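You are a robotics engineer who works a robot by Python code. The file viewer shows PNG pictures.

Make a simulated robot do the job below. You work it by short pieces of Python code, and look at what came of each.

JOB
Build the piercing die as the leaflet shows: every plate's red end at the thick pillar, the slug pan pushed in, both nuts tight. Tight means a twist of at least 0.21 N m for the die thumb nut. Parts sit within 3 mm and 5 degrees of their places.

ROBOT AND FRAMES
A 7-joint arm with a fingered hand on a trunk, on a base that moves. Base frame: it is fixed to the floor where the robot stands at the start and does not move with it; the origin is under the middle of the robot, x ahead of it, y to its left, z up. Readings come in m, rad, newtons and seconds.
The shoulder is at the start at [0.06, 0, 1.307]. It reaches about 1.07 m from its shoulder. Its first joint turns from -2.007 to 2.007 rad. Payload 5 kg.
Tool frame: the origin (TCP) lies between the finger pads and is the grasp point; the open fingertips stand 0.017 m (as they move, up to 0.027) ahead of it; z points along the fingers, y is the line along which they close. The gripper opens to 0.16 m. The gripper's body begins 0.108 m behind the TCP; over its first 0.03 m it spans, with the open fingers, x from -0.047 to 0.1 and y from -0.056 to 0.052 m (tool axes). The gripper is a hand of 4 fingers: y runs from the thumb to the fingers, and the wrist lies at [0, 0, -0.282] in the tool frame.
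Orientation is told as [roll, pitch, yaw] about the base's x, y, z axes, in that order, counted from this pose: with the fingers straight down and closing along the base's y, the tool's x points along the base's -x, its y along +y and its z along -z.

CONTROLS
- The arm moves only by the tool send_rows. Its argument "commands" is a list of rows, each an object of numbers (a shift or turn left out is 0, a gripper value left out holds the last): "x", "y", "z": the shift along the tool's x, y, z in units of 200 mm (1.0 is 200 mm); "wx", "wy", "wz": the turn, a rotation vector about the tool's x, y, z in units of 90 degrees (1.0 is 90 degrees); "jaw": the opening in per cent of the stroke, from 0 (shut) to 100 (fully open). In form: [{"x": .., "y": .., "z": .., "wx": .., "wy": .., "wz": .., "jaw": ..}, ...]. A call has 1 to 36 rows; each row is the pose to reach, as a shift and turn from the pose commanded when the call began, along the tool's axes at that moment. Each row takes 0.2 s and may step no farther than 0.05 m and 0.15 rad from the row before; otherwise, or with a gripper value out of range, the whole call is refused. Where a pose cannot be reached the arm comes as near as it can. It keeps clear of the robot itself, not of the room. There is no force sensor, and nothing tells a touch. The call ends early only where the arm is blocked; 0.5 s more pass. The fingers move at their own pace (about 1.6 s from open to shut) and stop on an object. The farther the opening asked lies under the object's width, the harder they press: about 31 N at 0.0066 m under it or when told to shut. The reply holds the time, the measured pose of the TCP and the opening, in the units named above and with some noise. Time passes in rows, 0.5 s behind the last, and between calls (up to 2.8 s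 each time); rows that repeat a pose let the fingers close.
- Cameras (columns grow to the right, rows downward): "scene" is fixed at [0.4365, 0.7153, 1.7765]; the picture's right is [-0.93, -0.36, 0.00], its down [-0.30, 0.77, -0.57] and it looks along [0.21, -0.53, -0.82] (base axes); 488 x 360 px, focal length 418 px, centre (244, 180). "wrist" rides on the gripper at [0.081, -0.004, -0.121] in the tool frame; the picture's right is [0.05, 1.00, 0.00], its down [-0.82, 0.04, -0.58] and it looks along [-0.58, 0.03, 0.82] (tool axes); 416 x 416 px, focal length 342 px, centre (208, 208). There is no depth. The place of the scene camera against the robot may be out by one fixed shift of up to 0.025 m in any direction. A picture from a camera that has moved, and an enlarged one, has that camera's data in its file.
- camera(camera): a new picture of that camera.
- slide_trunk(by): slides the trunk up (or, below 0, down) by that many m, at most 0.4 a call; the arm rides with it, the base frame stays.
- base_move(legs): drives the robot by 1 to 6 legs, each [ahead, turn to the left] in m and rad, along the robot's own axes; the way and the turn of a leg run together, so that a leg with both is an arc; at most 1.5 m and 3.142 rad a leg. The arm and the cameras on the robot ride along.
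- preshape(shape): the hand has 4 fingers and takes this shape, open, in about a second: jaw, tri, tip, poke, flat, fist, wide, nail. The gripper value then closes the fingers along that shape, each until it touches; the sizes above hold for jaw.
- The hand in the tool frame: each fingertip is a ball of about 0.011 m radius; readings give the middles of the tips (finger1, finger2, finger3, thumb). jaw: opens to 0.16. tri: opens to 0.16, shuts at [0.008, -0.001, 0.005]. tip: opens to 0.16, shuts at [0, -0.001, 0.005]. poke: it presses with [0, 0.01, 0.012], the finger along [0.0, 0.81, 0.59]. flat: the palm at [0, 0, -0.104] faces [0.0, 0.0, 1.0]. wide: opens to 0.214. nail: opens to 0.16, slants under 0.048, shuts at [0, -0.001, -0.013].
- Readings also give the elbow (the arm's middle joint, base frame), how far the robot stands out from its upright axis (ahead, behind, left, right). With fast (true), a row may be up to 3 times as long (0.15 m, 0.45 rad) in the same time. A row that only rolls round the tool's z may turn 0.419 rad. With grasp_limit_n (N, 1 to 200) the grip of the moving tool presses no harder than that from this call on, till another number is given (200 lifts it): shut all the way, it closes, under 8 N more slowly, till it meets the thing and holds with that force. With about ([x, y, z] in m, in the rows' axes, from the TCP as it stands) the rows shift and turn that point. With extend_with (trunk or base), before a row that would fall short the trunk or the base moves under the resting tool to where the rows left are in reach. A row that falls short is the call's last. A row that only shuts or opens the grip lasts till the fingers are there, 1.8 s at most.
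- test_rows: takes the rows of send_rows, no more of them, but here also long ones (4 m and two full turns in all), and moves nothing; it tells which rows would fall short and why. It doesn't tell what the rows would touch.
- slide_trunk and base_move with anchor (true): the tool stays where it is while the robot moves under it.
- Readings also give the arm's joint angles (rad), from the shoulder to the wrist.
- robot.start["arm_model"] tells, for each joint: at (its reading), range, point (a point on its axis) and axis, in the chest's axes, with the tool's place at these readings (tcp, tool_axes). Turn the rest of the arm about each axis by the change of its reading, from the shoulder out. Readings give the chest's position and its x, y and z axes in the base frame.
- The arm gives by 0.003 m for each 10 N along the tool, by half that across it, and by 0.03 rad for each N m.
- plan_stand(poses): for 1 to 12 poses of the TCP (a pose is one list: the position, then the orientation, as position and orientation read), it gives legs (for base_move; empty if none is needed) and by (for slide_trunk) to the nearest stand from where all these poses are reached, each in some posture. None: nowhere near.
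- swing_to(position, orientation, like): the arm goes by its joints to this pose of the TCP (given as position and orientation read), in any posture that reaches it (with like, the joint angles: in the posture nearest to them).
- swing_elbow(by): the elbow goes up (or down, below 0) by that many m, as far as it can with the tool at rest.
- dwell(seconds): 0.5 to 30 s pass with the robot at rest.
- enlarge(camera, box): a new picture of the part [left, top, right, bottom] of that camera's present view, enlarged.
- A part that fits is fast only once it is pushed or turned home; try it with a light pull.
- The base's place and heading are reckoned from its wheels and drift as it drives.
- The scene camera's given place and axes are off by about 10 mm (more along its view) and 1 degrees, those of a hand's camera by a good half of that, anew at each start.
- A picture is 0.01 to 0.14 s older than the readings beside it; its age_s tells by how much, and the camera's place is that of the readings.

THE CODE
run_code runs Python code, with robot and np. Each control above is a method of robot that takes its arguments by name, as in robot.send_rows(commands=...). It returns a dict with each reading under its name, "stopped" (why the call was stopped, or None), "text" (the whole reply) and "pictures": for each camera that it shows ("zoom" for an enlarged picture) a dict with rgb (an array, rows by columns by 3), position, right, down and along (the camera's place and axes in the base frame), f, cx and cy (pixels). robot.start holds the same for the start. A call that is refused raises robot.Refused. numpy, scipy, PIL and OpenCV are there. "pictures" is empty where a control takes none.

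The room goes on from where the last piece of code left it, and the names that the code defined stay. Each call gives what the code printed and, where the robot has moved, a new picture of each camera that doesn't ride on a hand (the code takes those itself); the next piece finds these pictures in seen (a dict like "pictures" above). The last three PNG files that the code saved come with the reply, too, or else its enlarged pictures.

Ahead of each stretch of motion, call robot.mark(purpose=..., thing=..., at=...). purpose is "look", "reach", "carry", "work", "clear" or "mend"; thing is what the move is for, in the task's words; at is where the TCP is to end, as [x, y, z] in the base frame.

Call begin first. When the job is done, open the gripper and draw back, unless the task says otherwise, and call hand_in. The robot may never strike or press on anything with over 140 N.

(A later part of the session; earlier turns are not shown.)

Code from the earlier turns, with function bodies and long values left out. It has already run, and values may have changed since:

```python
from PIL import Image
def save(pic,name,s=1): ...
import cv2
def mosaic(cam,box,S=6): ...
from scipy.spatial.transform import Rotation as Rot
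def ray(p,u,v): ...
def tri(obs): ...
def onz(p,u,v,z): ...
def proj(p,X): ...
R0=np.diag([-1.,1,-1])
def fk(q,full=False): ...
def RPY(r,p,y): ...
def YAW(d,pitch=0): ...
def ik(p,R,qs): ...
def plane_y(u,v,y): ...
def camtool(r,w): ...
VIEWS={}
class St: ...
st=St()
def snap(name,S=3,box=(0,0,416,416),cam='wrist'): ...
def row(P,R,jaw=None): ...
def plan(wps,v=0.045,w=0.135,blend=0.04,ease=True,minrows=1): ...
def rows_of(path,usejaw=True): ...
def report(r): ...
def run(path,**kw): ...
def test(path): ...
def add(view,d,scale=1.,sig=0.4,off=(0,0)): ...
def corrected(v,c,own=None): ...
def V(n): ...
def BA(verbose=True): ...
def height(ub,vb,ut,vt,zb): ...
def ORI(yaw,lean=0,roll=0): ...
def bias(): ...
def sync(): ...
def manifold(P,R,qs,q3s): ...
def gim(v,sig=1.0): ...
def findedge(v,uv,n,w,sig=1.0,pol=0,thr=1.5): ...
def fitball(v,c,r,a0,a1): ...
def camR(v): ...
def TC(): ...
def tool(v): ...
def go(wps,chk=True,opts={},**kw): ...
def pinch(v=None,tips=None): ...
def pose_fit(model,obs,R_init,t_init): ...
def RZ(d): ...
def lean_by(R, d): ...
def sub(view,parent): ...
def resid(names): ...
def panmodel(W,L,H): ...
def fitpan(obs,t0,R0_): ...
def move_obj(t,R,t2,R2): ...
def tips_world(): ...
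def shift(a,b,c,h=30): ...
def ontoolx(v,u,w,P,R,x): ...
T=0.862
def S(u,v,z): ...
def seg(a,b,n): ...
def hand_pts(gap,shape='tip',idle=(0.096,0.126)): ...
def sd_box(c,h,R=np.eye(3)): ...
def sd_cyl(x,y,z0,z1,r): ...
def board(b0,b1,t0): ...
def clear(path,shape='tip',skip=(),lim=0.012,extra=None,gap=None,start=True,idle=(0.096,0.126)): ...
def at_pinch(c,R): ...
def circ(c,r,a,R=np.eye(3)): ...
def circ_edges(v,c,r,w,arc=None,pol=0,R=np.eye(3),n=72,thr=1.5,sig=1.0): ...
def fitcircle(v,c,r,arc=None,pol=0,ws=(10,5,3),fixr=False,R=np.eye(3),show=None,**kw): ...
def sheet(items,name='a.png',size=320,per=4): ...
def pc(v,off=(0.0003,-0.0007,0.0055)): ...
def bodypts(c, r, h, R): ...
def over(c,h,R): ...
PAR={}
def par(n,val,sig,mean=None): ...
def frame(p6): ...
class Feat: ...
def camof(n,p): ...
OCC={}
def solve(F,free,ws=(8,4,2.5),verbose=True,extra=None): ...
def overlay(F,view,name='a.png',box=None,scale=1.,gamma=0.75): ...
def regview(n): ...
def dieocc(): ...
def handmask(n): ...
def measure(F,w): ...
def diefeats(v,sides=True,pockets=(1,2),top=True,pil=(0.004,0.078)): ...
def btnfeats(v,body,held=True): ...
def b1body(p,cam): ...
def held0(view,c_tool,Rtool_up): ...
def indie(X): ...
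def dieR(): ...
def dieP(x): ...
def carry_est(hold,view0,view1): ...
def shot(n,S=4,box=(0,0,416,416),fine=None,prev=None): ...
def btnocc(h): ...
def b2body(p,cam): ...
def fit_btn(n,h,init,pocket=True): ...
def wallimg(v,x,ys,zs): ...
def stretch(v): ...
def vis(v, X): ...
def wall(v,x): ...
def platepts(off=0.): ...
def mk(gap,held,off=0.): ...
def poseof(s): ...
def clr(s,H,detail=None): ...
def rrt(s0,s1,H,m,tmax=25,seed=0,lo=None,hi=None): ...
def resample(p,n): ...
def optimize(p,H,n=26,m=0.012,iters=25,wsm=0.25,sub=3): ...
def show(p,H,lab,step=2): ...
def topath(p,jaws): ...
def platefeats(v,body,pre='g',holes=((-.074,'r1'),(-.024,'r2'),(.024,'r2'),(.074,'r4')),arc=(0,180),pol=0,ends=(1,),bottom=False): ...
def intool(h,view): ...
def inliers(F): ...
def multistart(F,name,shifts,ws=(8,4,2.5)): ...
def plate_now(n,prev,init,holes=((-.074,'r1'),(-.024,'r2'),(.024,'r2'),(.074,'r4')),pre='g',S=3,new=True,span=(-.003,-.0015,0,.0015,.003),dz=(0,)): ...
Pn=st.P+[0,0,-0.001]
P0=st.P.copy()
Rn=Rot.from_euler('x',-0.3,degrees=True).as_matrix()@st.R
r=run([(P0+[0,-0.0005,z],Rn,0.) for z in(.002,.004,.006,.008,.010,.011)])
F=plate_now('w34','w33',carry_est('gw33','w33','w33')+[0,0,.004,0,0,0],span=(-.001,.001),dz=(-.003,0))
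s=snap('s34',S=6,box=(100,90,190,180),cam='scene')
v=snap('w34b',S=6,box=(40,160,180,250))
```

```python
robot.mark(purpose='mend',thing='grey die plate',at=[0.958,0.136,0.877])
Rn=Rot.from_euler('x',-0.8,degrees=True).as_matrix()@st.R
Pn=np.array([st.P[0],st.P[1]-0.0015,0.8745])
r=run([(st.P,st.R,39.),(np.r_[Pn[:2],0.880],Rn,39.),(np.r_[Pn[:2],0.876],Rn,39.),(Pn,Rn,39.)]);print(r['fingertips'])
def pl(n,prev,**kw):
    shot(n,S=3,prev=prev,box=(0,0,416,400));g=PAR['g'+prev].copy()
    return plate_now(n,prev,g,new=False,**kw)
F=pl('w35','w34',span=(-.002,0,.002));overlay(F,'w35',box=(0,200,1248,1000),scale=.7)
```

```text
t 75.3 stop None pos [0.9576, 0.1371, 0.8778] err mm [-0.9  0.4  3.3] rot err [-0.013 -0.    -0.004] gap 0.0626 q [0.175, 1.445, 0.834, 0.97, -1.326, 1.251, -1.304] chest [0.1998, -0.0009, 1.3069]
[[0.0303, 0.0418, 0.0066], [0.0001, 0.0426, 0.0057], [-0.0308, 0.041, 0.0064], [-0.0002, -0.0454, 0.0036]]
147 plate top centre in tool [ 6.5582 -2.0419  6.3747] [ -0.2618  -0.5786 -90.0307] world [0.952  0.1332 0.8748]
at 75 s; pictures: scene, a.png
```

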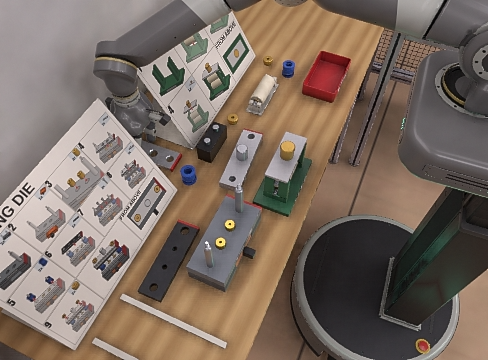

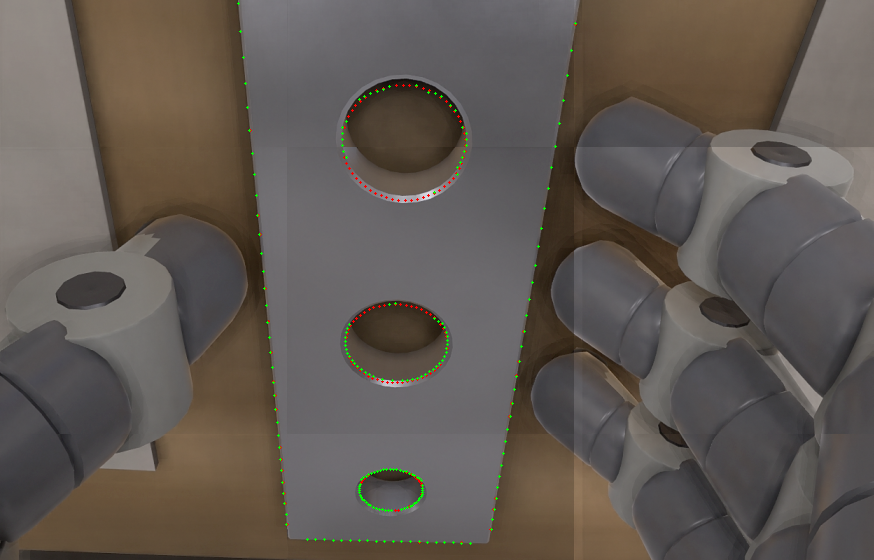

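```python
F=platefeats('w26','g0',bottom=True);F=[f for f in F if 'low' in f.name];solve(F,['gT'],ws=(12,6,3))
F=plate_now('w35','w34',PAR['gw35'],new=False,span=(-.003,-.002,-.001,0),dz=(-.001,.001))
s=snap('s35',S=6,box=(125,125,185,180),cam='scene');Image.fromarray((255*(s['rgb']/255.)**0.7).astype(np.uint8)).resize((1080,990),Image.LANCZOS).save('a.png')
v=snap('w35b',S=6,box=(20,170,160,280));Image.fromarray((255*(v['rgb']/255.)**0.55).astype(np.uint8)).save('b.png')
```

```text
gT [11.02] +- [0.03]
[]
270 plate top centre in tool [ 7.7515 -2.038   6.0441] [  0.0773  -0.5797 -90.0284] world [0.9508 0.1332 0.8752]
at 75 s; pictures: a.png, b.png
```

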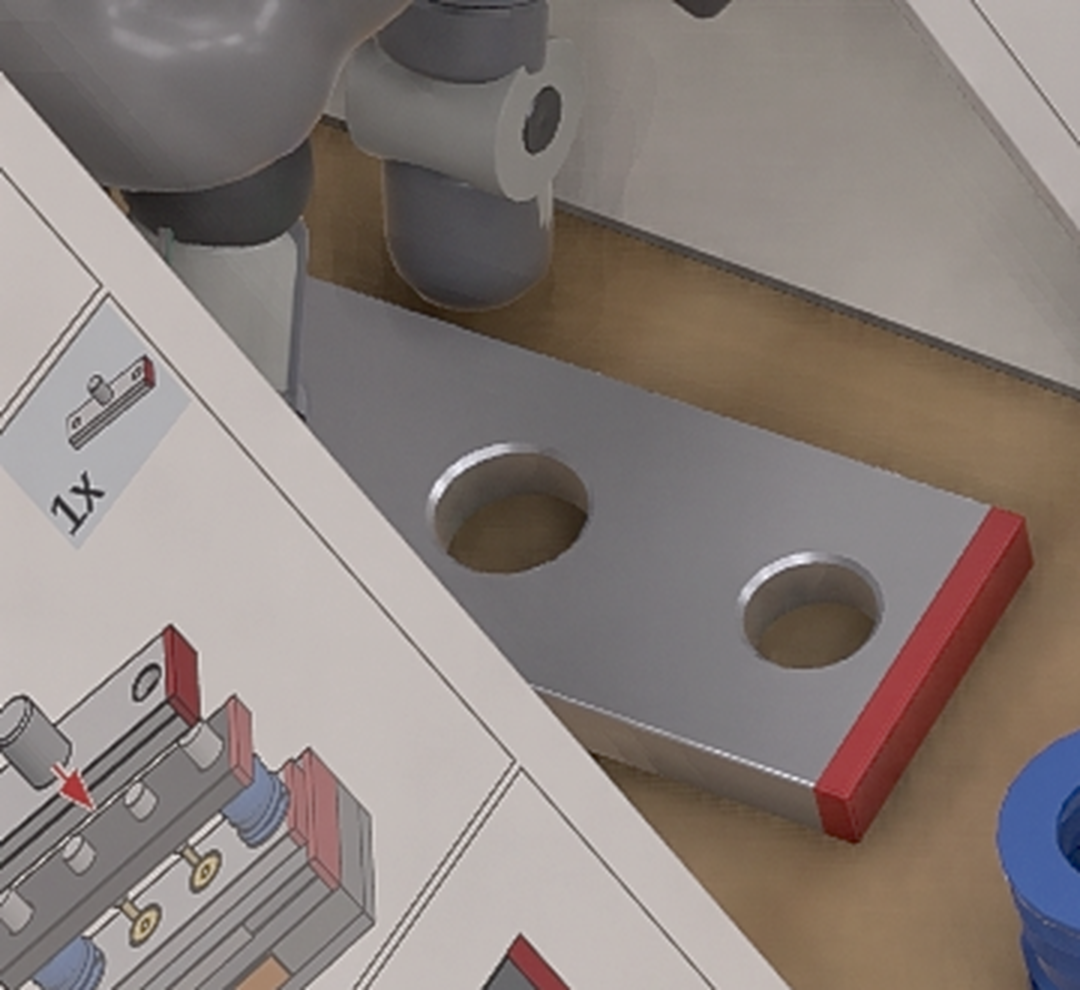

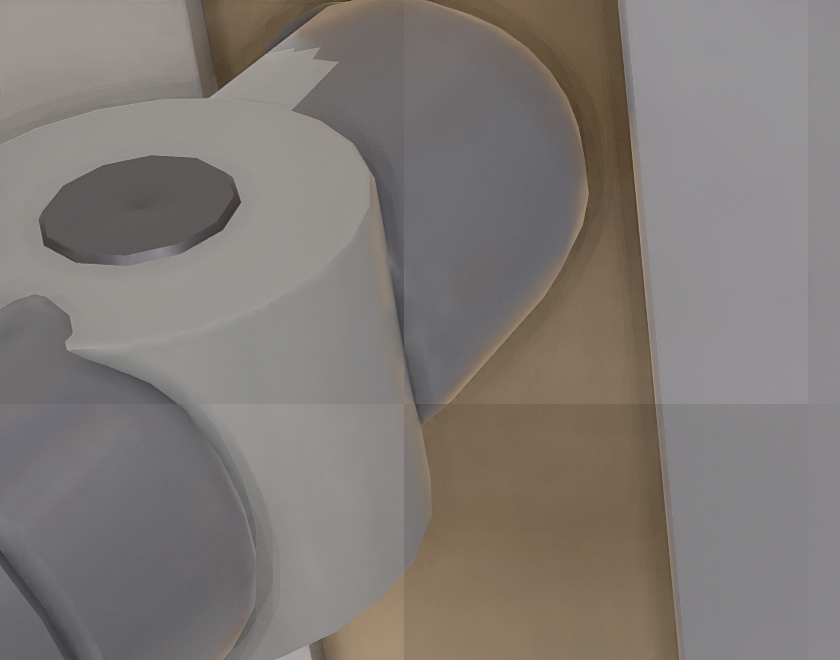

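```python
VIEWS['w35b']['shot']='w35'
par('cal_s35',PAR['cal_scene'],1);OCC['s35']={}
cw=camof('w35b',PAR)
cb=fitball(VIEWS['w35b'],(405,185),180,-95,25);print(cb)
cs=fitball(VIEWS['s35'],(469.5/3,227.5/3),27.8,0,180);print(cs)
F=platefeats('s35','gw35',holes=((-.074,'r1'),(-.024,'r2')),ends=())[:3];F[2]=Feat('s35','gw35','l',lambda p:([p['gW'][0],-.085,0],[p['gW'][0],.02,0]),name='side')
par('own_s35',np.zeros(6),np.r_[[.004]*3,[1e-4]*3]);solve(F,['own_s35'],ws=(6,4,2.5))
X,e=tri([(cw,*cb[0]),(camof('s35',PAR),*cs[0])]);o,Rg_=frame(PAR['gw35']);P,R=tool(cw)
print('thumb centre in plate frame',Rg_.T@(X-o)*1000,e,'in tool',R.T@(X-P)*1000,'radius',cb[1]/cw['f']*np.linalg.norm(X-cw['position']))
```

```text
(array([411.1708, 179.4268]), np.float64(175.50280596780024), np.float64(0.5122683795711822))
(array([156.625 ,  81.4277]), np.float64(27.20528336964214), np.float64(1.2553457133537371))
own_s35 [-1.72 -1.52  3.04 -0.01  0.   -0.  ] +- [0.85 1.06 1.63 0.1  0.1  0.1 ]
[]
thumb centre in plate frame [44.1388  8.8785 -1.7247] [0.0007, 0.0007] in tool [ -1.1076 -46.1963   7.3101] radius 0.013555942236293018
at 75 s; pictures: none, as the robot has not moved
```

```python
def pl(n,prev,dz=(0,),span=(-.001,.001)):
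    shot(n,S=3,prev=prev,box=(70,0,346,410));return plate_now(n,prev,PAR['g'+prev].copy(),new=False,span=span,dz=dz)
P0=st.P.copy();Rn=Rot.from_euler('x',-0.5,degrees=True).as_matrix()@st.R
r=run([(P0+[0,0,.0008],Rn,0.)]*5,grasp_limit_n=200);print(r['fingertips']);F=pl('w36','w35')
r=run([(P0+[0,0,.003],Rn,0.)]);print(r['fingertips']);F=pl('w37','w36')
r=run([(P0+[0,0,.005],Rn,0.)]);print(r['fingertips']);F=pl('w38','w37',dz=(0,.002))
Image.fromarray(np.hstack([VIEWS[n]['rgb'][450:800,100:720] for n in('w36','w37','w38')])).save('a.png')
```

```text
t 76.7 stop None pos [0.958, 0.1376, 0.8773] err mm [-0.5  0.9  2. ] rot err [-0.005  0.001 -0.   ] gap 0.0513 q [0.171, 1.443, 0.831, 0.97, -1.326, 1.251, -1.306] chest [0.2003, -0.001, 1.3067]
[[0.0299, 0.0349, 0.0061], [0.0003, 0.0344, 0.0059], [-0.0304, 0.0342, 0.0055], [-0.0002, -0.0379, 0.0031]]
247 plate top centre in tool [ 8.0577 -2.578   5.4941] [  0.0644  -0.3497 -90.3213] world [0.9517 0.133  0.8736]
t 77.0 stop None pos [0.9579, 0.1375, 0.8774] err mm [-0.6  0.8 -0.1] rot err [-0.005  0.001  0.001] gap 0.0505 q [0.171, 1.443, 0.831, 0.972, -1.326, 1.253, -1.306] chest [0.2005, -0.0009, 1.3067]
[[0.0299, 0.0349, 0.0061], [0.0003, 0.0344, 0.0059], [-0.0304, 0.0342, 0.0055], [-0.0002, -0.0379, 0.0031]]
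117 plate top centre in tool [ 6.7891 -2.7282  6.6531] [  0.1935  -0.2911 -90.2702] world [0.9529 0.1328 0.8725]
t 77.4 stop None pos [0.9578, 0.1375, 0.8774] err mm [-0.7  0.8 -2.1] rot err [-0.005  0.003  0.001] gap 0.0504 q [0.173, 1.442, 0.831, 0.976, -1.325, 1.251, -1.306] chest [0.2008, -0.0008, 1.3074]
[[0.0299, 0.0349, 0.0061], [0.0009, 0.0344, 0.0055], [-0.0304, 0.0342, 0.0055], [-0.0002, -0.0379, 0.0031]]
246 plate top centre in tool [ 8.0147 -2.4566  5.6254] [  0.126   -0.305  -90.3122] world [0.9515 0.1331 0.8737]
at 77 s; pictures: scene, a.png
```

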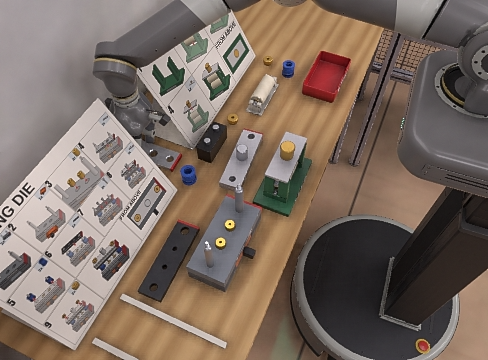

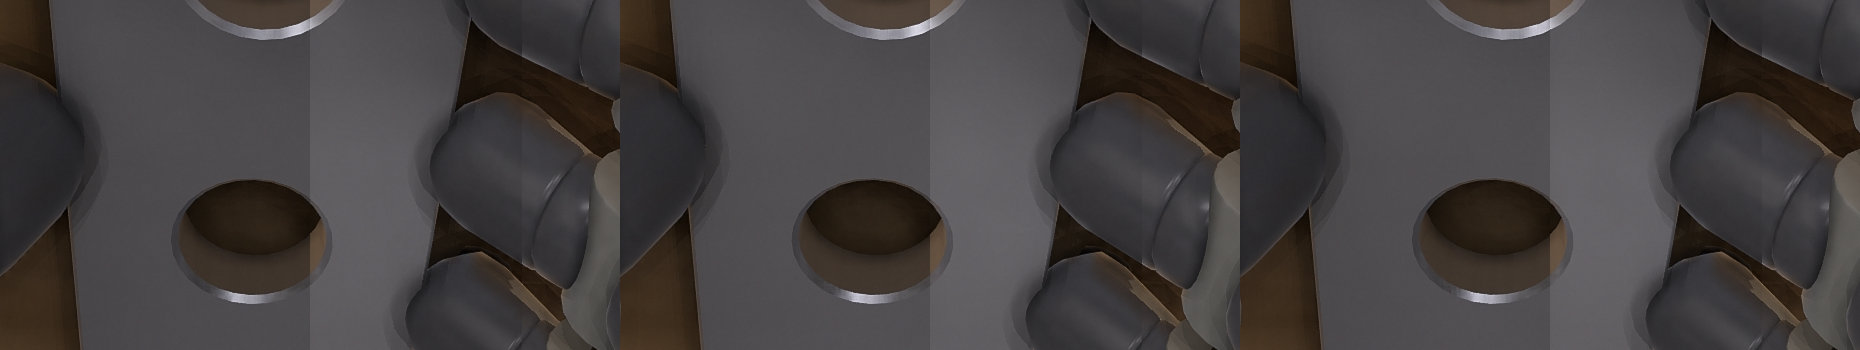

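```python
r=run([(P0+[0,0,.0065],Rn,0.)]*2);print(r['fingertips']);F=pl('w39','w38',dz=(0,.002),span=(-.001,0,.001))
Image.fromarray(np.hstack([VIEWS[n]['rgb'][450:800,100:720] for n in('w38','w39')])).save('a.png')
```

```text
t 77.9 stop None pos [0.9579, 0.1351, 0.8789] err mm [-0.6 -1.6 -2.1] rot err [-0.004  0.004  0.002] gap 0.051 q [0.176, 1.438, 0.831, 0.981, -1.325, 1.251, -1.304] chest [0.2009, -0.0008, 1.3074]
[[0.0299, 0.0349, 0.0061], [0.0007, 0.0337, 0.0063], [-0.0304, 0.0342, 0.0055], [0.0, -0.0384, 0.0039]]
250 plate top centre in tool [ 8.0411 -2.4815  5.9078] [  0.234   -0.2141 -90.2254] world [0.9503 0.1337 0.8736]
at 78 s; pictures: scene, a.png
```

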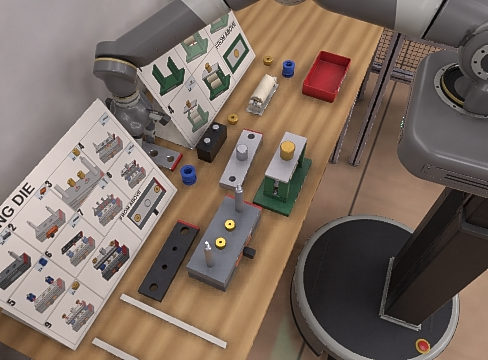

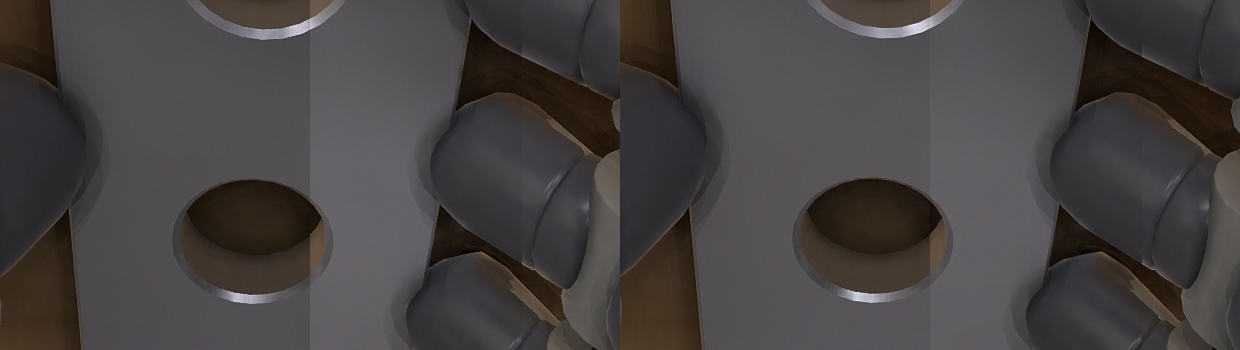

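```python
r=run([(P0+[0,0,.0085],Rn,0.)]*2);print(r['fingertips']);F=pl('w40','w39',dz=(0,.002),span=(-.001,0,.001))
Image.fromarray(np.hstack([VIEWS[n]['rgb'][450:1150,50:800] for n in('w39','w40')])).resize((1125,525)).save('a.png')
```

```text
t 78.8 stop None pos [0.957, 0.1375, 0.8869] err mm [-1.5  0.8  3.9] rot err [-0.007  0.003  0.003] gap 0.0395 q [0.173, 1.428, 0.831, 0.983, -1.323, 1.26, -1.304] chest [0.1997, -0.0006, 1.3068]
[[0.03, 0.0294, 0.0064], [-0.0002, 0.0295, 0.0062], [-0.0302, 0.0286, 0.0059], [0.0002, -0.0296, 0.0026]]
67 plate top centre in tool [ 9.3315 -5.7082  7.8611] [ -0.6361  -1.004  -90.2835] world [0.9499 0.1322 0.88  ]
at 79 s; pictures: scene, a.png
```

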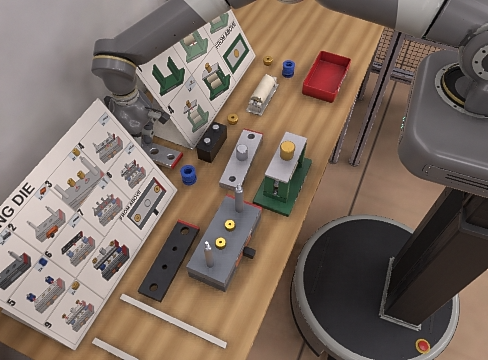

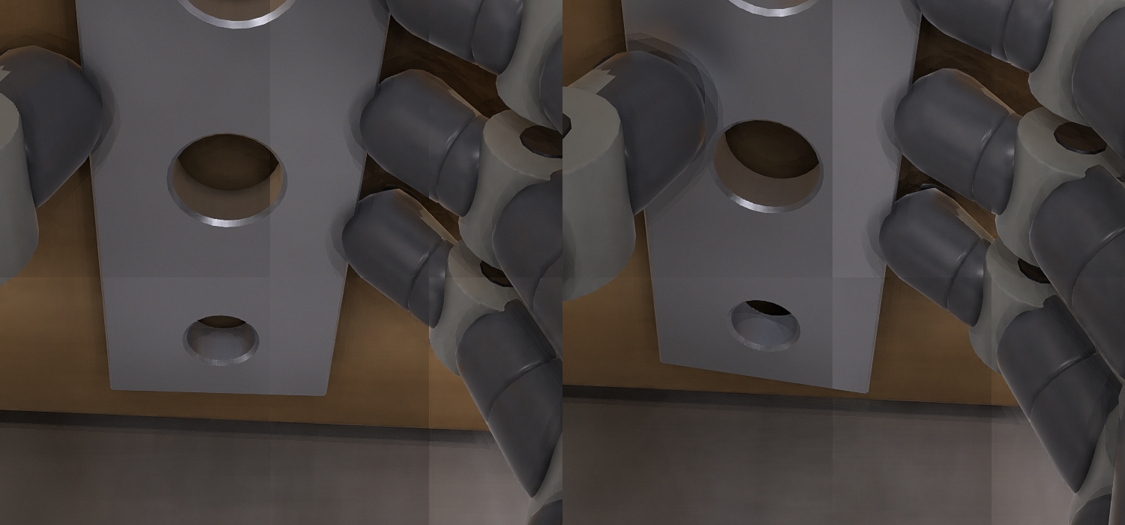

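```python
Rd=Rot.from_euler('x',-1.5,degrees=True).as_matrix()@st.R
r=run([(P0+[0,0,.006],Rd,0.),(P0+[0,0,.004],Rd,0.),(P0+[0,0,.004],Rd,0.)],grasp_limit_n=8);print(r['fingertips'])
r=run([(P0+[0,0,.005],Rd,30.),(P0+[0,0,.006],Rn,36.),(P0+[0,-0.001,.007],Rn,43.),(P0+[0,-0.001,.007],Rn,43.)]);print(r['fingertips'])
shot('w41',S=3,prev='w40');g=PAR['gw39'].copy();g[1]-=.002
F=plate_now('w41','w40',g,new=False,span=(-.002,0,.002));overlay(F,'w41',scale=.6)
```

```text
t 79.8 stop None pos [0.9585, 0.1371, 0.8838] err mm [0.  0.4 5.3] rot err [-0.009 -0.004 -0.001] gap 0.04 q [0.154, 1.426, 0.812, 0.979, -1.337, 1.262, -1.281] chest [0.1994, -0.0007, 1.3067]
[[0.0298, 0.0303, 0.006], [-0.0002, 0.0295, 0.0062], [-0.0302, 0.0286, 0.0059], [0.0006, -0.0294, 0.0019]]
t 81.1 stop None pos [0.9584, 0.1347, 0.8822] err mm [-0.1 -1.   0.7] rot err [ 0.     0.003 -0.004] gap 0.0745 q [0.178, 1.435, 0.829, 0.981, -1.318, 1.251, -1.306] chest [0.1993, 0.0002, 1.3072]
[[0.0307, 0.0439, 0.0061], [-0.0001, 0.0443, 0.0057], [-0.0301, 0.0462, 0.007], [-0.0001, -0.0523, 0.0033]]
266 plate top centre in tool [ 8.657  -2.9633  8.7463] [  0.175   -0.4617 -89.9039] world [0.9519 0.1304 0.8745]
at 81 s; pictures: scene, a.png
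```

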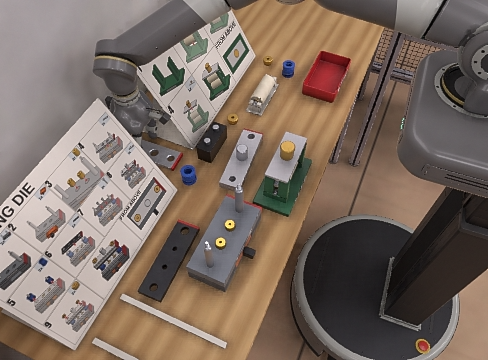

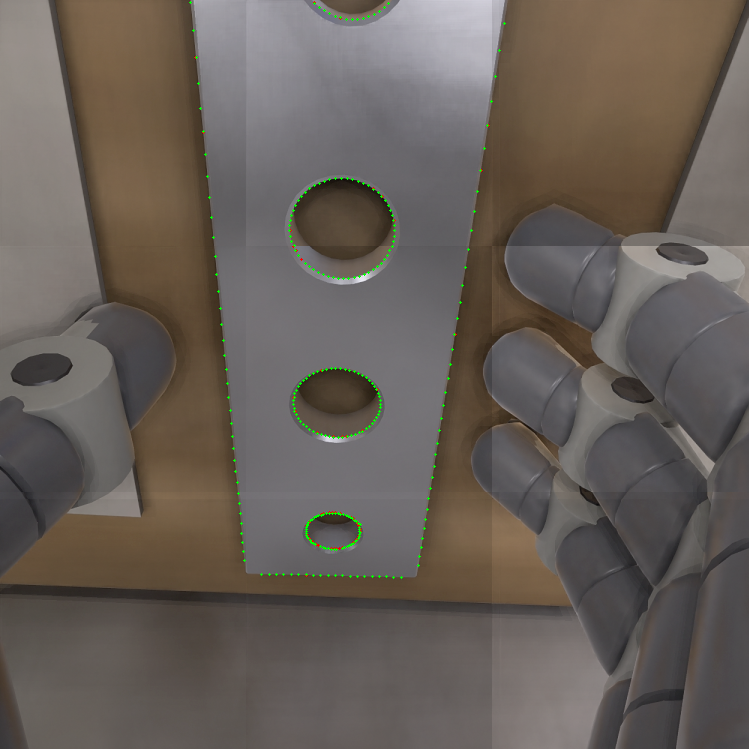

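```python
def palm_pts():
    out=[];lab=[]
    def a(x,y,z,r,l): out.append([x,y,z,r]);lab.append(l)
    a(0,-.002,-.150,.043,'palm');a(0,-.022,-.135,.034,'palm');a(0,-.036,-.120,.020,'palm');a(0,.016,-.138,.036,'palm')
    for x in(-.028,-.014,0,.014,.028): a(x,.033,-.123,.019,'palm')
    for x in(-.015,.015): a(x,.018,-.14,.031,'palm')
    for z in(-.122,-.135,-.148): a(-.04,-.012,z,.011,'box')
    a(.05,-.004,-.133,.009,'cam');a(.065,-.004,-.131,.009,'cam');a(.086,-.004,-.129,.016,'cam')
    a(0,0,-.185,.037,'neck');a(0,0,-.21,.04,'neck');a(0,0,-.24,.046,'neck');a(0,0,-.282,.058,'wrist')
    return np.array(out),lab
_hp=hand_pts
def hand_pts(gap,shape='tip',idle=(0.096,0.126)):
    H,lab=_hp(gap,shape,idle);kp=[l[0] in 'ft' for l in lab];p,l=palm_pts();return np.r_[H[kp],p],[x for x,k_ in zip(lab,kp) if k_]+l
def mk(gap,held,off=0.):
    H,lab=hand_pts(gap,'jaw')
    if held: pp=platepts(off);H=np.r_[H,pp];lab=lab+['held']*len(pp)
    return H,lab
def outline(c,P,R,H,sc):
    im=cv2.resize(c['rgb'],None,fx=sc,fy=sc,interpolation=cv2.INTER_CUBIC);im=(255*(im/255.)**0.7).astype(np.uint8);m=np.zeros(im.shape[:2],np.uint8)
    for h in H:
        X=P+R@h[:3];z=(X-c['position'])@c['along'];cv2.circle(m,tuple((proj(c,X)*sc).round().astype(int).tolist()),int(sc*c['f']*h[3]/z),1,-1)
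    cs,_=cv2.findContours(m,cv2.RETR_LIST,cv2.CHAIN_APPROX_NONE);cv2.drawContours(im,cs,-1,(0,255,0),1);return im
s41=snap('s41',S=6,box=(75,40,190,160),cam='scene')
a=outline(V('s41'),*tool(V('w41')),hand_pts(.07,'jaw')[0],1.2);b=outline(V('s2'),*tool(V('w2')),hand_pts(.0487,'tip',(.122,))[0],1.2)[:,150:850]
Image.fromarray(np.hstack([a,np.pad(b,((0,a.shape[0]-b.shape[0]),(0,0),(0,0)))])).save('a.png')
v=snap('w41b',S=6,box=(20,60,90,130));Image.fromarray((255*(v['rgb']/255.)**0.6).astype(np.uint8)).save('b.png')
```

```text
at 81 s; pictures: a.png, b.png
```

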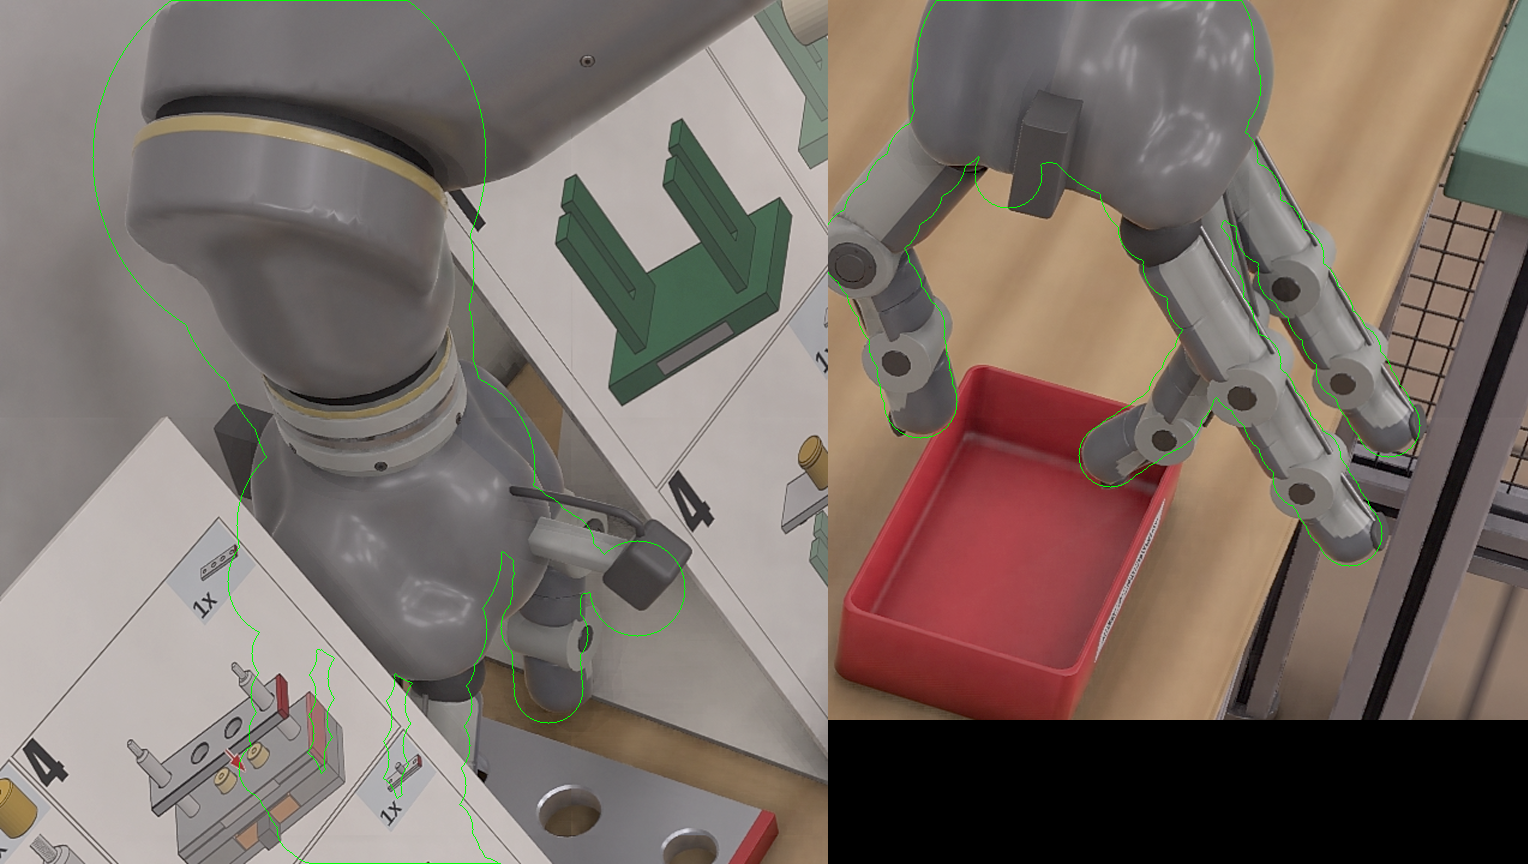

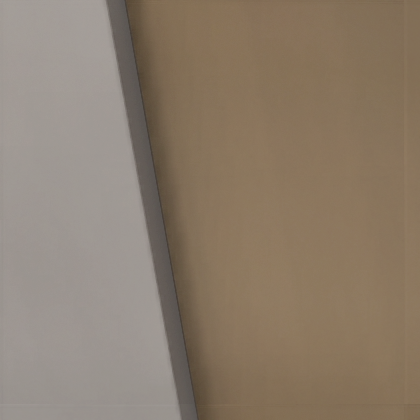

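```python
VIEWS['w41b']['shot']='w41';c=camof('w41b',PAR);zt=PAR['gw41'][2]-.012
for v_ in(40,210,380):
    b=onz(c,156+(v_-210)*.181,v_,zt);o,d=ray(c,137+(v_-210)*.166,v_);t_=o+d*(b[1]-o[1])/d[1];print(b,'thickness',t_[2]-zt)
c=camof('w41',PAR);print('foot corner',onz(c,141/.6,516/.6,zt+.002),'plate',PAR['gw41'])
_pp=palm_pts
def palm_pts():
    p,l=_pp();ex=np.array([[.013,-.024,-.137,.032],[-.010,-.024,-.137,.032],[-.04,0,-.125,.011],[-.04,0,-.15,.011]]);return np.r_[p,ex],l+['palm']*4
Hj,lj=mk(.064,False)
def S6(x,y,z,yaw,lean=0,roll=0): return np.array([x,y,z,yaw*.002,lean*.002,roll*.002])
def u_(a): return np.array([np.cos(np.radians(a)),np.sin(np.radians(a))])
for name,cen,yaw,g in(('near now',(.952,.1304),-1,-.022),('near',(.958,.134),21,-.022),('near',(.964,.135),22,-.015),('near regrip',(.958,.134),21,.005),('far now',(.952,.1304),-1,.022),('far',(.935,.134),-21,.022),('far regrip',(.935,.134),-21,.005)):
    p=np.array(cen)+g*u_(yaw)+.002*u_(yaw+90)
    print(name,p,[clr(S6(*p,.88,yaw,0,ro),Hj,lj) for ro in(0,-1.5)])
```

```text
[0.9094 0.0737 0.8625] thickness 0.00235212748751934
[0.9202 0.0731 0.8625] thickness 0.0028094077604027268
[0.932  0.0725 0.8625] thickness 0.00329897681836977
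foot corner [1.03   0.0668 0.8645] plate [ 0.9519  0.1304  0.8745  0.0019  0.0006 -1.5918]
near now [0.93   0.1328] [(np.float64(0.9), 'leafO', 'palm'), (np.float64(4.5), 'leafO', 'palm')]
near [0.9367 0.128 ] [(np.float64(-6.0), 'leafO', 'palm'), (np.float64(-3.1), 'leafO', 'palm')]
near [0.9493 0.1312] [(np.float64(1.8), 'leafO', 'palm'), (np.float64(3.9), 'leafO', 'palm')]
near regrip [0.962  0.1377] [(np.float64(13.4), 'leafO', 'palm'), (np.float64(13.7), 'leafD', 'wrist')]
far now [0.974 0.132] [(np.float64(11.5), 'leafO', 'wrist'), (np.float64(15.5), 'leafO', 'palm')]
far [0.9563 0.128 ] [(np.float64(3.5), 'leafO', 'palm'), (np.float64(7.0), 'leafO', 'palm')]
far regrip [0.9404 0.1341] [(np.float64(3.2), 'leafO', 'palm'), (np.float64(6.6), 'leafO', 'palm')]
at 81 s; pictures: none, as the robot has not moved
```

```python
robot.mark(purpose='mend',thing='grey die plate',at=[0.955,0.129,0.880])
PA=st.P+[-0.0187,0.0003,-0.0045];RA=Rot.from_euler('x',-0.2,degrees=True).as_matrix()@st.R
r=run([(st.P+[-0.008,0,0],st.R,41.),(PA+[0.002,0,0.003],RA,39.),(PA+[0,0,.0005],RA,39.),(PA+[0,0,-.0012],RA,39.),(PA+[0,0,-.0012],RA,0.),(PA+[0,0,-.001],RA,0.),(PA,RA,0.),(PA,RA,0.)],grasp_limit_n=200);print(r['fingertips'])
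def pl(n,prev,init=None,dz=(0,),span=(-.0015,0,.0015)):
    shot(n,S=3,prev=prev,box=(70,0,346,410));return plate_now(n,prev,PAR['g'+prev].copy() if init is None else init,new=False,span=span,dz=dz)
F=pl('w42','w41');overlay(F,'w42',scale=.5)
```

```text
t 83.2 stop None pos [0.9386, 0.1361, 0.8778] err mm [-1.2  0.1  0.8] rot err [ 0.002  0.003 -0.004] gap 0.0507 q [0.206, 1.403, 0.822, 1.089, -1.321, 1.199, -1.229] chest [0.1992, 0.0001, 1.3073]
[[0.0297, 0.0337, 0.0056], [-0.0003, 0.034, 0.0062], [-0.03, 0.0329, 0.0058], [0.0001, -0.0386, 0.0025]]
284 plate top centre in tool [-10.7112  -3.4305   5.4754] [  0.1689  -0.4241 -90.2073] world [0.9501 0.1316 0.8736]
at 83 s; pictures: scene, a.png
```

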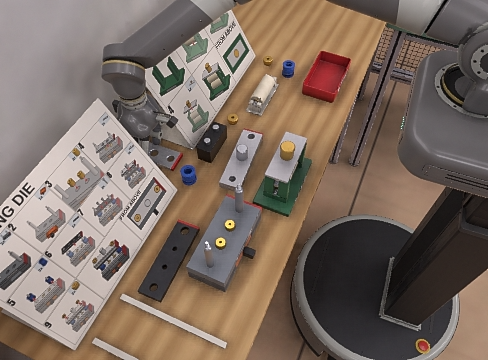

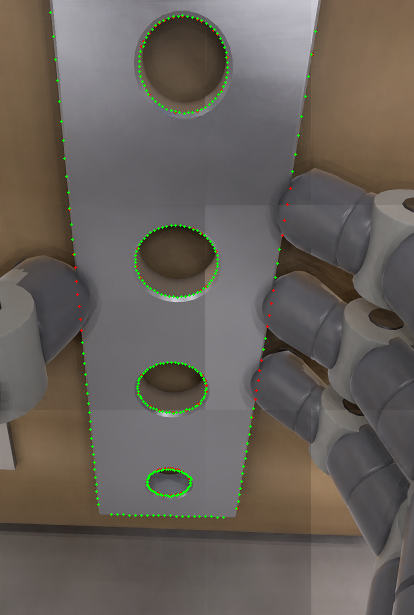

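```python
def RY(d): return Rot.from_euler('y',d,degrees=True).as_matrix()
P0,R0_=st.P.copy(),st.R.copy()
r=run([(P0+[0.0003*l/3,0,z],RY(l)@R0_,0.) for l,z in((.8,.0013),(1.5,.0028),(2.1,.0042),(2.6,.0054),(2.9,.0062))]);print(r['fingertips'])
shot('w43',S=3,prev='w42',box=(70,0,346,410));F=plate_now('w43','w42',carry_est('gw42','w42','w43'),new=False,span=(-.0015,0,.0015));print(np.degrees(Rot.from_matrix(frame(PAR['gw43'])[1]@RZ(90)).as_euler('xyz')))
overlay(F,'w43',scale=.5);s=snap('s43',S=6,box=(140,135,190,180),cam='scene');save(s,'b.png',2)
```

```text
t 84.7 stop None pos [0.9408, 0.1357, 0.887] err mm [ 0.7 -0.3  3.8] rot err [ 0.005 -0.011 -0.   ] gap 0.0382 q [0.19, 1.41, 0.824, 1.026, -1.295, 1.272, -1.307] chest [0.1988, 0.0001, 1.3075]
[[0.0303, 0.0263, 0.0047], [0.0004, 0.0262, 0.006], [-0.0304, 0.0264, 0.0054], [-0.0001, -0.0274, 0.0019]]
91 plate top centre in tool [-9.8461 -3.9268  9.9563] [  0.1291  -0.989  -90.6451] world [0.9502 0.131  0.8773]
[-0.2447  2.1673 -1.7437]
at 85 s; pictures: scene, a.png, b.png
```

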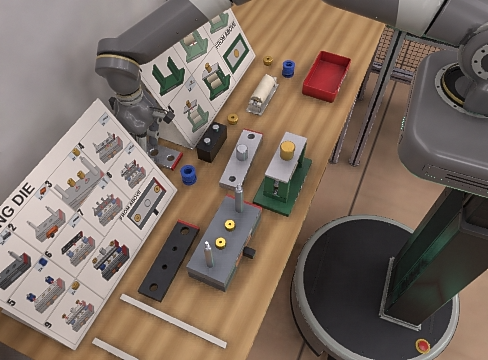

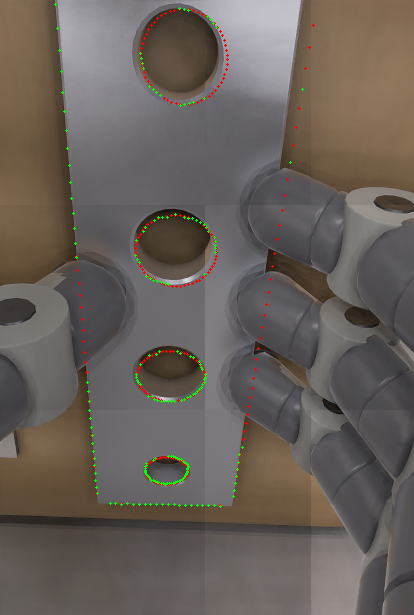

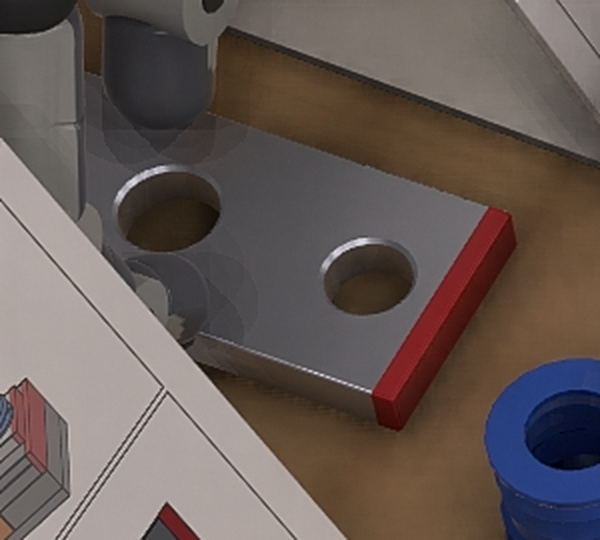

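```python
robot.mark(purpose='mend',thing='grey die plate',at=[0.953,0.134,0.877])
PB=np.array([P0[0]+0.0135,P0[1]-0.0012,P0[2]]);RB=Rot.from_euler('x',-0.2,degrees=True).as_matrix()@R0_
r=run([(st.P,st.R,40.),(np.r_[PB[:2]-[.005,0],.8825],RB,40.),(PB+[0,0,.001],RB,40.),(PB+[0,0,-.0015],RB,39.),(PB+[0,0,-.0015],RB,39.)]);print(r['fingertips'])
F=pl('w44','w42',span=(-.002,0,.002))
r=run([(PB+[0,0,-.001],RB,0.)]*5,grasp_limit_n=15);print(r['fingertips'])
F=pl('w45','w44');overlay(F,'w45',scale=.5)
```

```text
t 86.5 stop None pos [0.9524, 0.1339, 0.8792] err mm [-0.9 -0.9  3.7] rot err [-0.    -0.004 -0.002] gap 0.0618 q [0.188, 1.429, 0.831, 1.018, -1.335, 1.232, -1.272] chest [0.199, -0.0, 1.3075]
[[0.0293, 0.0417, 0.0061], [-0.0002, 0.0413, 0.0056], [-0.0302, 0.0428, 0.0062], [-0.0007, -0.0436, 0.0045]]
276 plate top centre in tool [ 2.5668 -3.0239  5.9169] [ -0.1765  -0.176  -90.0185] world [0.9521 0.1301 0.8738]
t 88.0 stop None pos [0.9527, 0.1336, 0.8789] err mm [-0.6 -1.2  2.9] rot err [-0.004 -0.006 -0.001] gap 0.0515 q [0.187, 1.428, 0.829, 1.018, -1.337, 1.232, -1.271] chest [0.1992, 0.0001, 1.3073]
[[0.0299, 0.0344, 0.0055], [-0.0005, 0.035, 0.0065], [-0.0298, 0.0355, 0.0052], [-0.0004, -0.0386, 0.0038]]
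268 plate top centre in tool [ 2.8182 -2.7583  5.6269] [ -0.2263   0.0749 -90.0699] world [0.9502 0.1297 0.874 ]
at 88 s; pictures: scene, a.png
```

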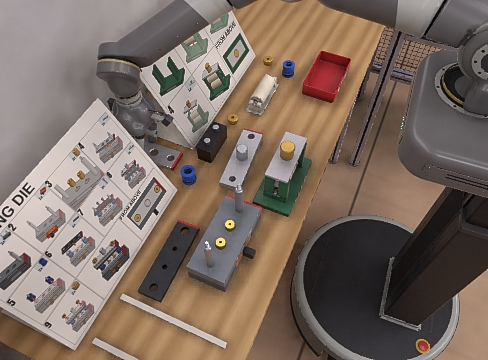

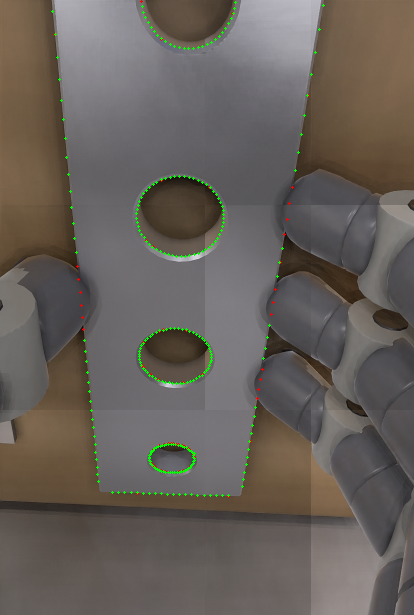

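```python
prev='w45';P0=st.P.copy()
for i,z in enumerate((.003,.005,.0065,.008,.0095)):
    r=run([(P0+[0,0,z],RB,0.)]*2);n='w%d'%(46+i);F=pl(n,prev,init=carry_est('g'+prev,prev,prev),dz=(0,.001),span=(-.0007,.0007));prev=n
    if r['finger_gap']<0.048 or intool('g'+n,n)[0][2]>0.0075: break
print(r['fingertips']);overlay(F,n,scale=.5)
```

```text
t 88.5 stop None pos [0.9527, 0.1337, 0.8791] err mm [-0.6 -1.1  0.1] rot err [-0.004 -0.002 -0.001] gap 0.0514 q [0.187, 1.428, 0.829, 1.016, -1.333, 1.236, -1.274] chest [0.1997, -0.0, 1.3072]
259 plate top centre in tool [ 2.8224 -2.8738  5.8062] [ -0.0536  -0.0306 -90.0476] world [0.951 0.131 0.875]
t 89.0 stop None pos [0.9521, 0.134, 0.8795] err mm [-1.2 -0.8 -1.5] rot err [-0.003 -0.    -0.001] gap 0.0513 q [0.188, 1.426, 0.829, 1.019, -1.332, 1.234, -1.274] chest [0.2019, -0.0001, 1.3072]
266 plate top centre in tool [ 2.841  -2.8351  6.1752] [  0.0144  -0.0366 -90.0305] world [0.9503 0.1314 0.875 ]
t 89.9 stop None pos [0.9525, 0.1352, 0.8874] err mm [-0.8  0.4  4.9] rot err [ 0.003 -0.006 -0.001] gap 0.0381 q [0.192, 1.414, 0.834, 1.028, -1.33, 1.236, -1.272] chest [0.2002, -0.0008, 1.3073]
139 plate top centre in tool [ 4.6512 -3.9659 12.327 ] [ -0.8952  -0.6151 -90.3108] world [0.9487 0.1307 0.8752]
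[[0.03, 0.0275, 0.0051], [0.0006, 0.0275, 0.0051], [-0.0304, 0.0266, 0.0062], [0.0001, -0.0282, 0.0016]]
at 90 s; pictures: scene, a.png
```

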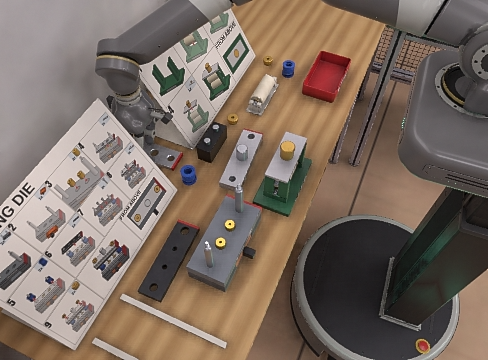

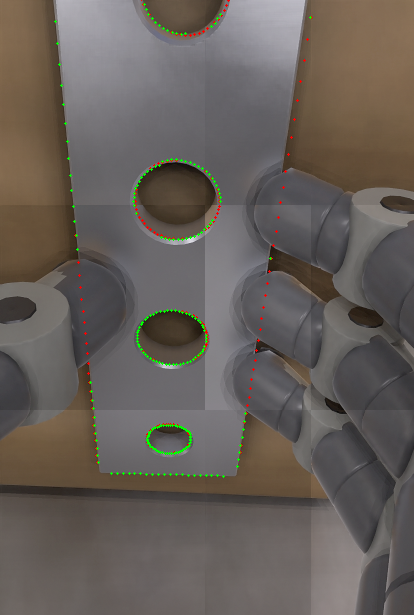

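```python
Hn,ln=mk(0.008,False)
seed=np.array([[.955,.141,.93,0,0,0],[.93,.147,.97,5,5,0],[.89,.147,1.01,8,10,0],[.83,.147,1.05,0,5,0],[.78,.15,1.08,0,0,0]])*[1,1,1,.002,.002,.002]
FR=optimize(seed,Hn,n=18,m=0.014,iters=30);show(FR,Hn,ln)
```

```text
min 0.003911426951995591
[0.955 0.141 0.93  0.    0.    0.   ] (np.float64(10.7), 'leafO', 'palm')
[ 0.961  0.153  0.943 10.187 12.551  3.156] (np.float64(11.2), 'leafO', 'palm')
[ 0.935  0.14   0.97   4.335 20.676 -8.55 ] (np.float64(5.4), 'leafD', 'f2')
[  0.902   0.121   0.997   0.83   18.924 -12.992] (np.float64(14.0), 'leafO', 'th')
[  0.879   0.125   1.015   2.338  13.349 -11.229] (np.float64(24.0), 'leafD', 'f3k')
[ 0.859  0.134  1.03   3.101  8.63  -7.615] (np.float64(37.7), 'leafD', 'f3k')
[ 0.837  0.141  1.044  2.534  5.349 -4.387] (np.float64(51.1), 'leafD', 'f3k')
[ 0.815  0.145  1.059  1.462  2.967 -2.136] (np.float64(71.9), 'leafD', 'f3k')
[ 0.792  0.149  1.073  0.457  0.959 -0.626] (np.float64(95.0), 'leafD', 'f3')
at 90 s; pictures: none, as the robot has not moved
```

```python
for x,z in((.962,.905),(.968,.905),(.975,.905),(.968,.92)):
    print(x,z,end=' ');clear([(np.array([x,.139,z]),ORI(-1,0,0),100)],start=False,skip=['grey','table'],lim=.03,idle=(.096,.13))
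v=V('w25');print('w25 sees foot D up to',onz(v,870/.7,200/.7,T+.003))
```

```text
0.962 0.905 clearance: {'leafD': (0.0223, 'palm', 0), 'leafO': (0.009, 'palm', 1), 'strutD': (0.0046, 'f3', 1)}
0.968 0.905 clearance: {'leafD': (0.0243, 'neck', 0), 'leafO': (0.0104, 'palm', 1), 'strutD': (0.0043, 'f3', 1)}
0.975 0.905 clearance: {'leafD': (0.0249, 'neck', 1), 'leafO': (0.0127, 'palm', 0), 'strutD': (0.0039, 'f3', 1)}
0.968 0.92 clearance: {'leafD': (0.021, 'palm', 0), 'leafO': (0.009, 'palm', 0), 'strutD': (0.0043, 'f3', 1)}
w25 sees foot D up to [0.8637 0.3413 0.865 ]
at 90 s; pictures: none, as the robot has not moved
```

```python
robot.mark(purpose='mend',thing='grey die plate',at=[0.966,0.139,0.905])
r=go([([.966,.139,.905],ORI(-1,0,0),40)],v=0.015,opts=dict(grasp_limit_n=200))
r=robot.preshape(shape='nail');st.r=r;st.jaw=100.;print(r['finger_gap'],r['fingertips'])
ims=[]
for j in(42,37,33):
    r=run([(st.P,st.R,float(j))]*2);print(j,r['fingertips']);v=snap('n%d'%j,S=2,box=(0,140,416,345));ims.append(v['rgb'][50:330])
Image.fromarray((255*(np.vstack(ims)/255.)**.7).astype(np.uint8)).save('a.png')
```

```text
t 91.2 stop None pos [0.9654, 0.139, 0.9047] err mm [-0.6  0.  -0.3] rot err [ 0.007 -0.004 -0.005] gap 0.0632 q [0.164, 1.407, 0.831, 0.962, -1.312, 1.292, -1.328] chest [0.1997, -0.0004, 1.3073]
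0.1602 [[0.0297, 0.1176, -0.0091], [0.0003, 0.0899, 0.0073], [-0.03, 0.1233, -0.0126], [0.0006, -0.0907, 0.0045]]
t 94.6 stop None pos [0.9654, 0.1389, 0.9046] err mm [-0.6 -0.1 -0.4] rot err [ 0.007 -0.004 -0.005] gap 0.0672 q [0.164, 1.407, 0.831, 0.963, -1.312, 1.29, -1.326] chest [0.1996, -0.0003, 1.3073]
42 [[0.0297, 0.1249, -0.0152], [-0.0004, 0.044, 0.0027], [-0.0295, 0.1229, -0.0142], [-0.0004, -0.0455, 0.0018]]
t 95.9 stop None pos [0.9654, 0.1389, 0.9045] err mm [-0.6 -0.1 -0.5] rot err [ 0.007 -0.004 -0.005] gap 0.0577 q [0.164, 1.407, 0.831, 0.963, -1.312, 1.29, -1.326] chest [0.1996, -0.0004, 1.3073]
37 [[0.0303, 0.1238, -0.0141], [0.0, 0.0401, -0.003], [-0.0306, 0.1183, -0.0091], [-0.0002, -0.042, -0.0047]]
t 97.2 stop None pos [0.9654, 0.1389, 0.9046] err mm [-0.6 -0.1 -0.4] rot err [ 0.007 -0.004 -0.005] gap 0.0514 q [0.164, 1.407, 0.831, 0.963, -1.312, 1.29, -1.326] chest [0.1996, -0.0004, 1.3073]
33 [[0.0293, 0.1242, -0.015], [-0.0004, 0.0358, -0.0083], [-0.0291, 0.1219, -0.0119], [0.0001, -0.0381, -0.0104]]
at 97 s; pictures: scene, a.png
```

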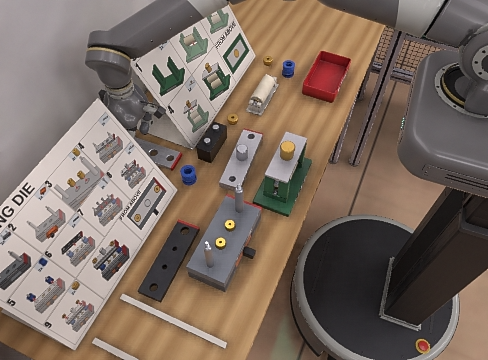

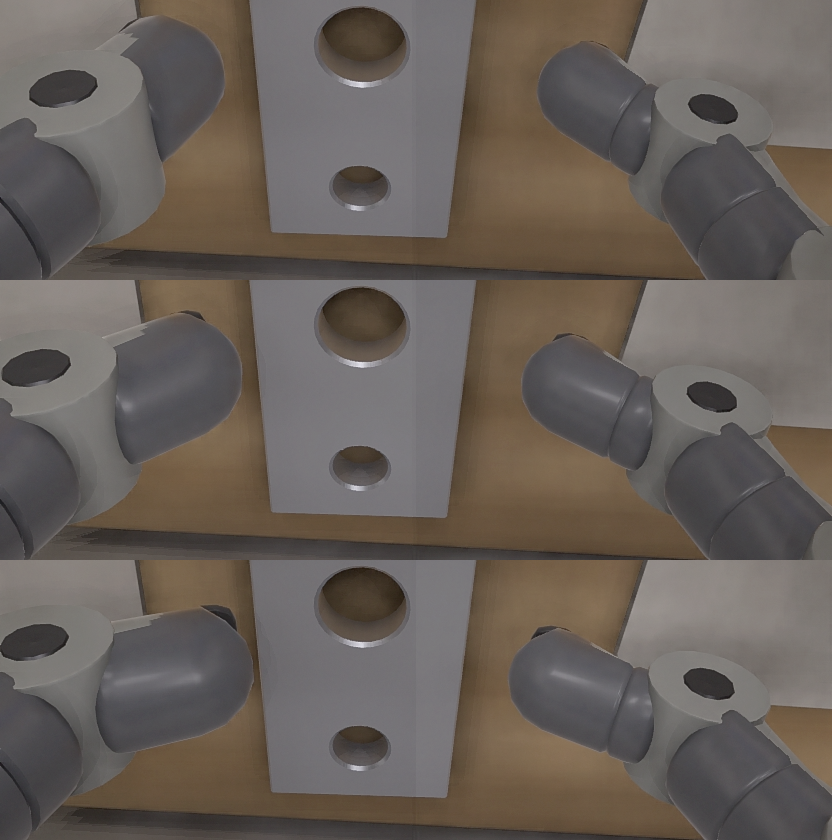

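```python
F=pl('w50','w47',init=np.r_[PAR['gw45'][:3],0,0,PAR['gw45'][5]],span=(-.002,0,.002),dz=(0,.001))
t_,R_=intool('gw50','w50');P,R=tool(camof('w50',PAR));o,Rg_=frame(PAR['gw50'])
Rw=Rg_@RZ(90)@R0;dR=Rw@R.T;print(Rot.from_matrix(dR).as_rotvec())
tgt=o+Rw@np.array([0,0.0005,0])+[0,0,0.0];d=tgt-P;print(d)
Rn=dR@st.R;Pn=st.P+d+0.5*bias()   # TCP level with the plate's top
pth=[(np.r_[Pn[:2],Pn[2]+0.022],Rn,39.),(Pn+[0,0,.012],Rn,39.),(Pn+[0,0,.005],Rn,38.5),(Pn+[0,0,.0],Rn,38.),(Pn+[0,0,-.003],Rn,38.),(Pn+[0,0,-.003],Rn,38.)]
clear(pth,skip=['grey','table'],lim=.01)
r=run(pth);print(r['fingertips']);F=pl('w51','w50');overlay(F,'w51',scale=.6)
```

```text
259 plate top centre in tool [14.1218 -7.209  31.9221] [ -0.1706  -0.1134 -89.8521] world [0.9513 0.1308 0.8742]
[-0.0019  0.003   0.0026]
[-0.0142 -0.0063 -0.032 ]
clearance: {'leafO': (0.0019, 'palm', 1), 'strutD': (0.0084, 'f3', 0)}
t 98.7 stop None pos [0.9494, 0.1325, 0.8718] err mm [-2.1 -0.2  2. ] rot err [0.004 0.003 0.001] gap 0.061 q [0.185, 1.443, 0.824, 1.007, -1.335, 1.232, -1.285] chest [0.1998, -0.0005, 1.3087]
[[0.0301, 0.125, -0.0154], [-0.0004, 0.04, -0.0024], [-0.03, 0.1253, -0.0144], [-0.0001, -0.0431, -0.0043]]
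283 plate top centre in tool [-1.3714  0.1194 -1.9871] [  0.3742   0.0176 -90.2812] world [0.953  0.1298 0.8749]
at 99 s; pictures: scene, a.png
```

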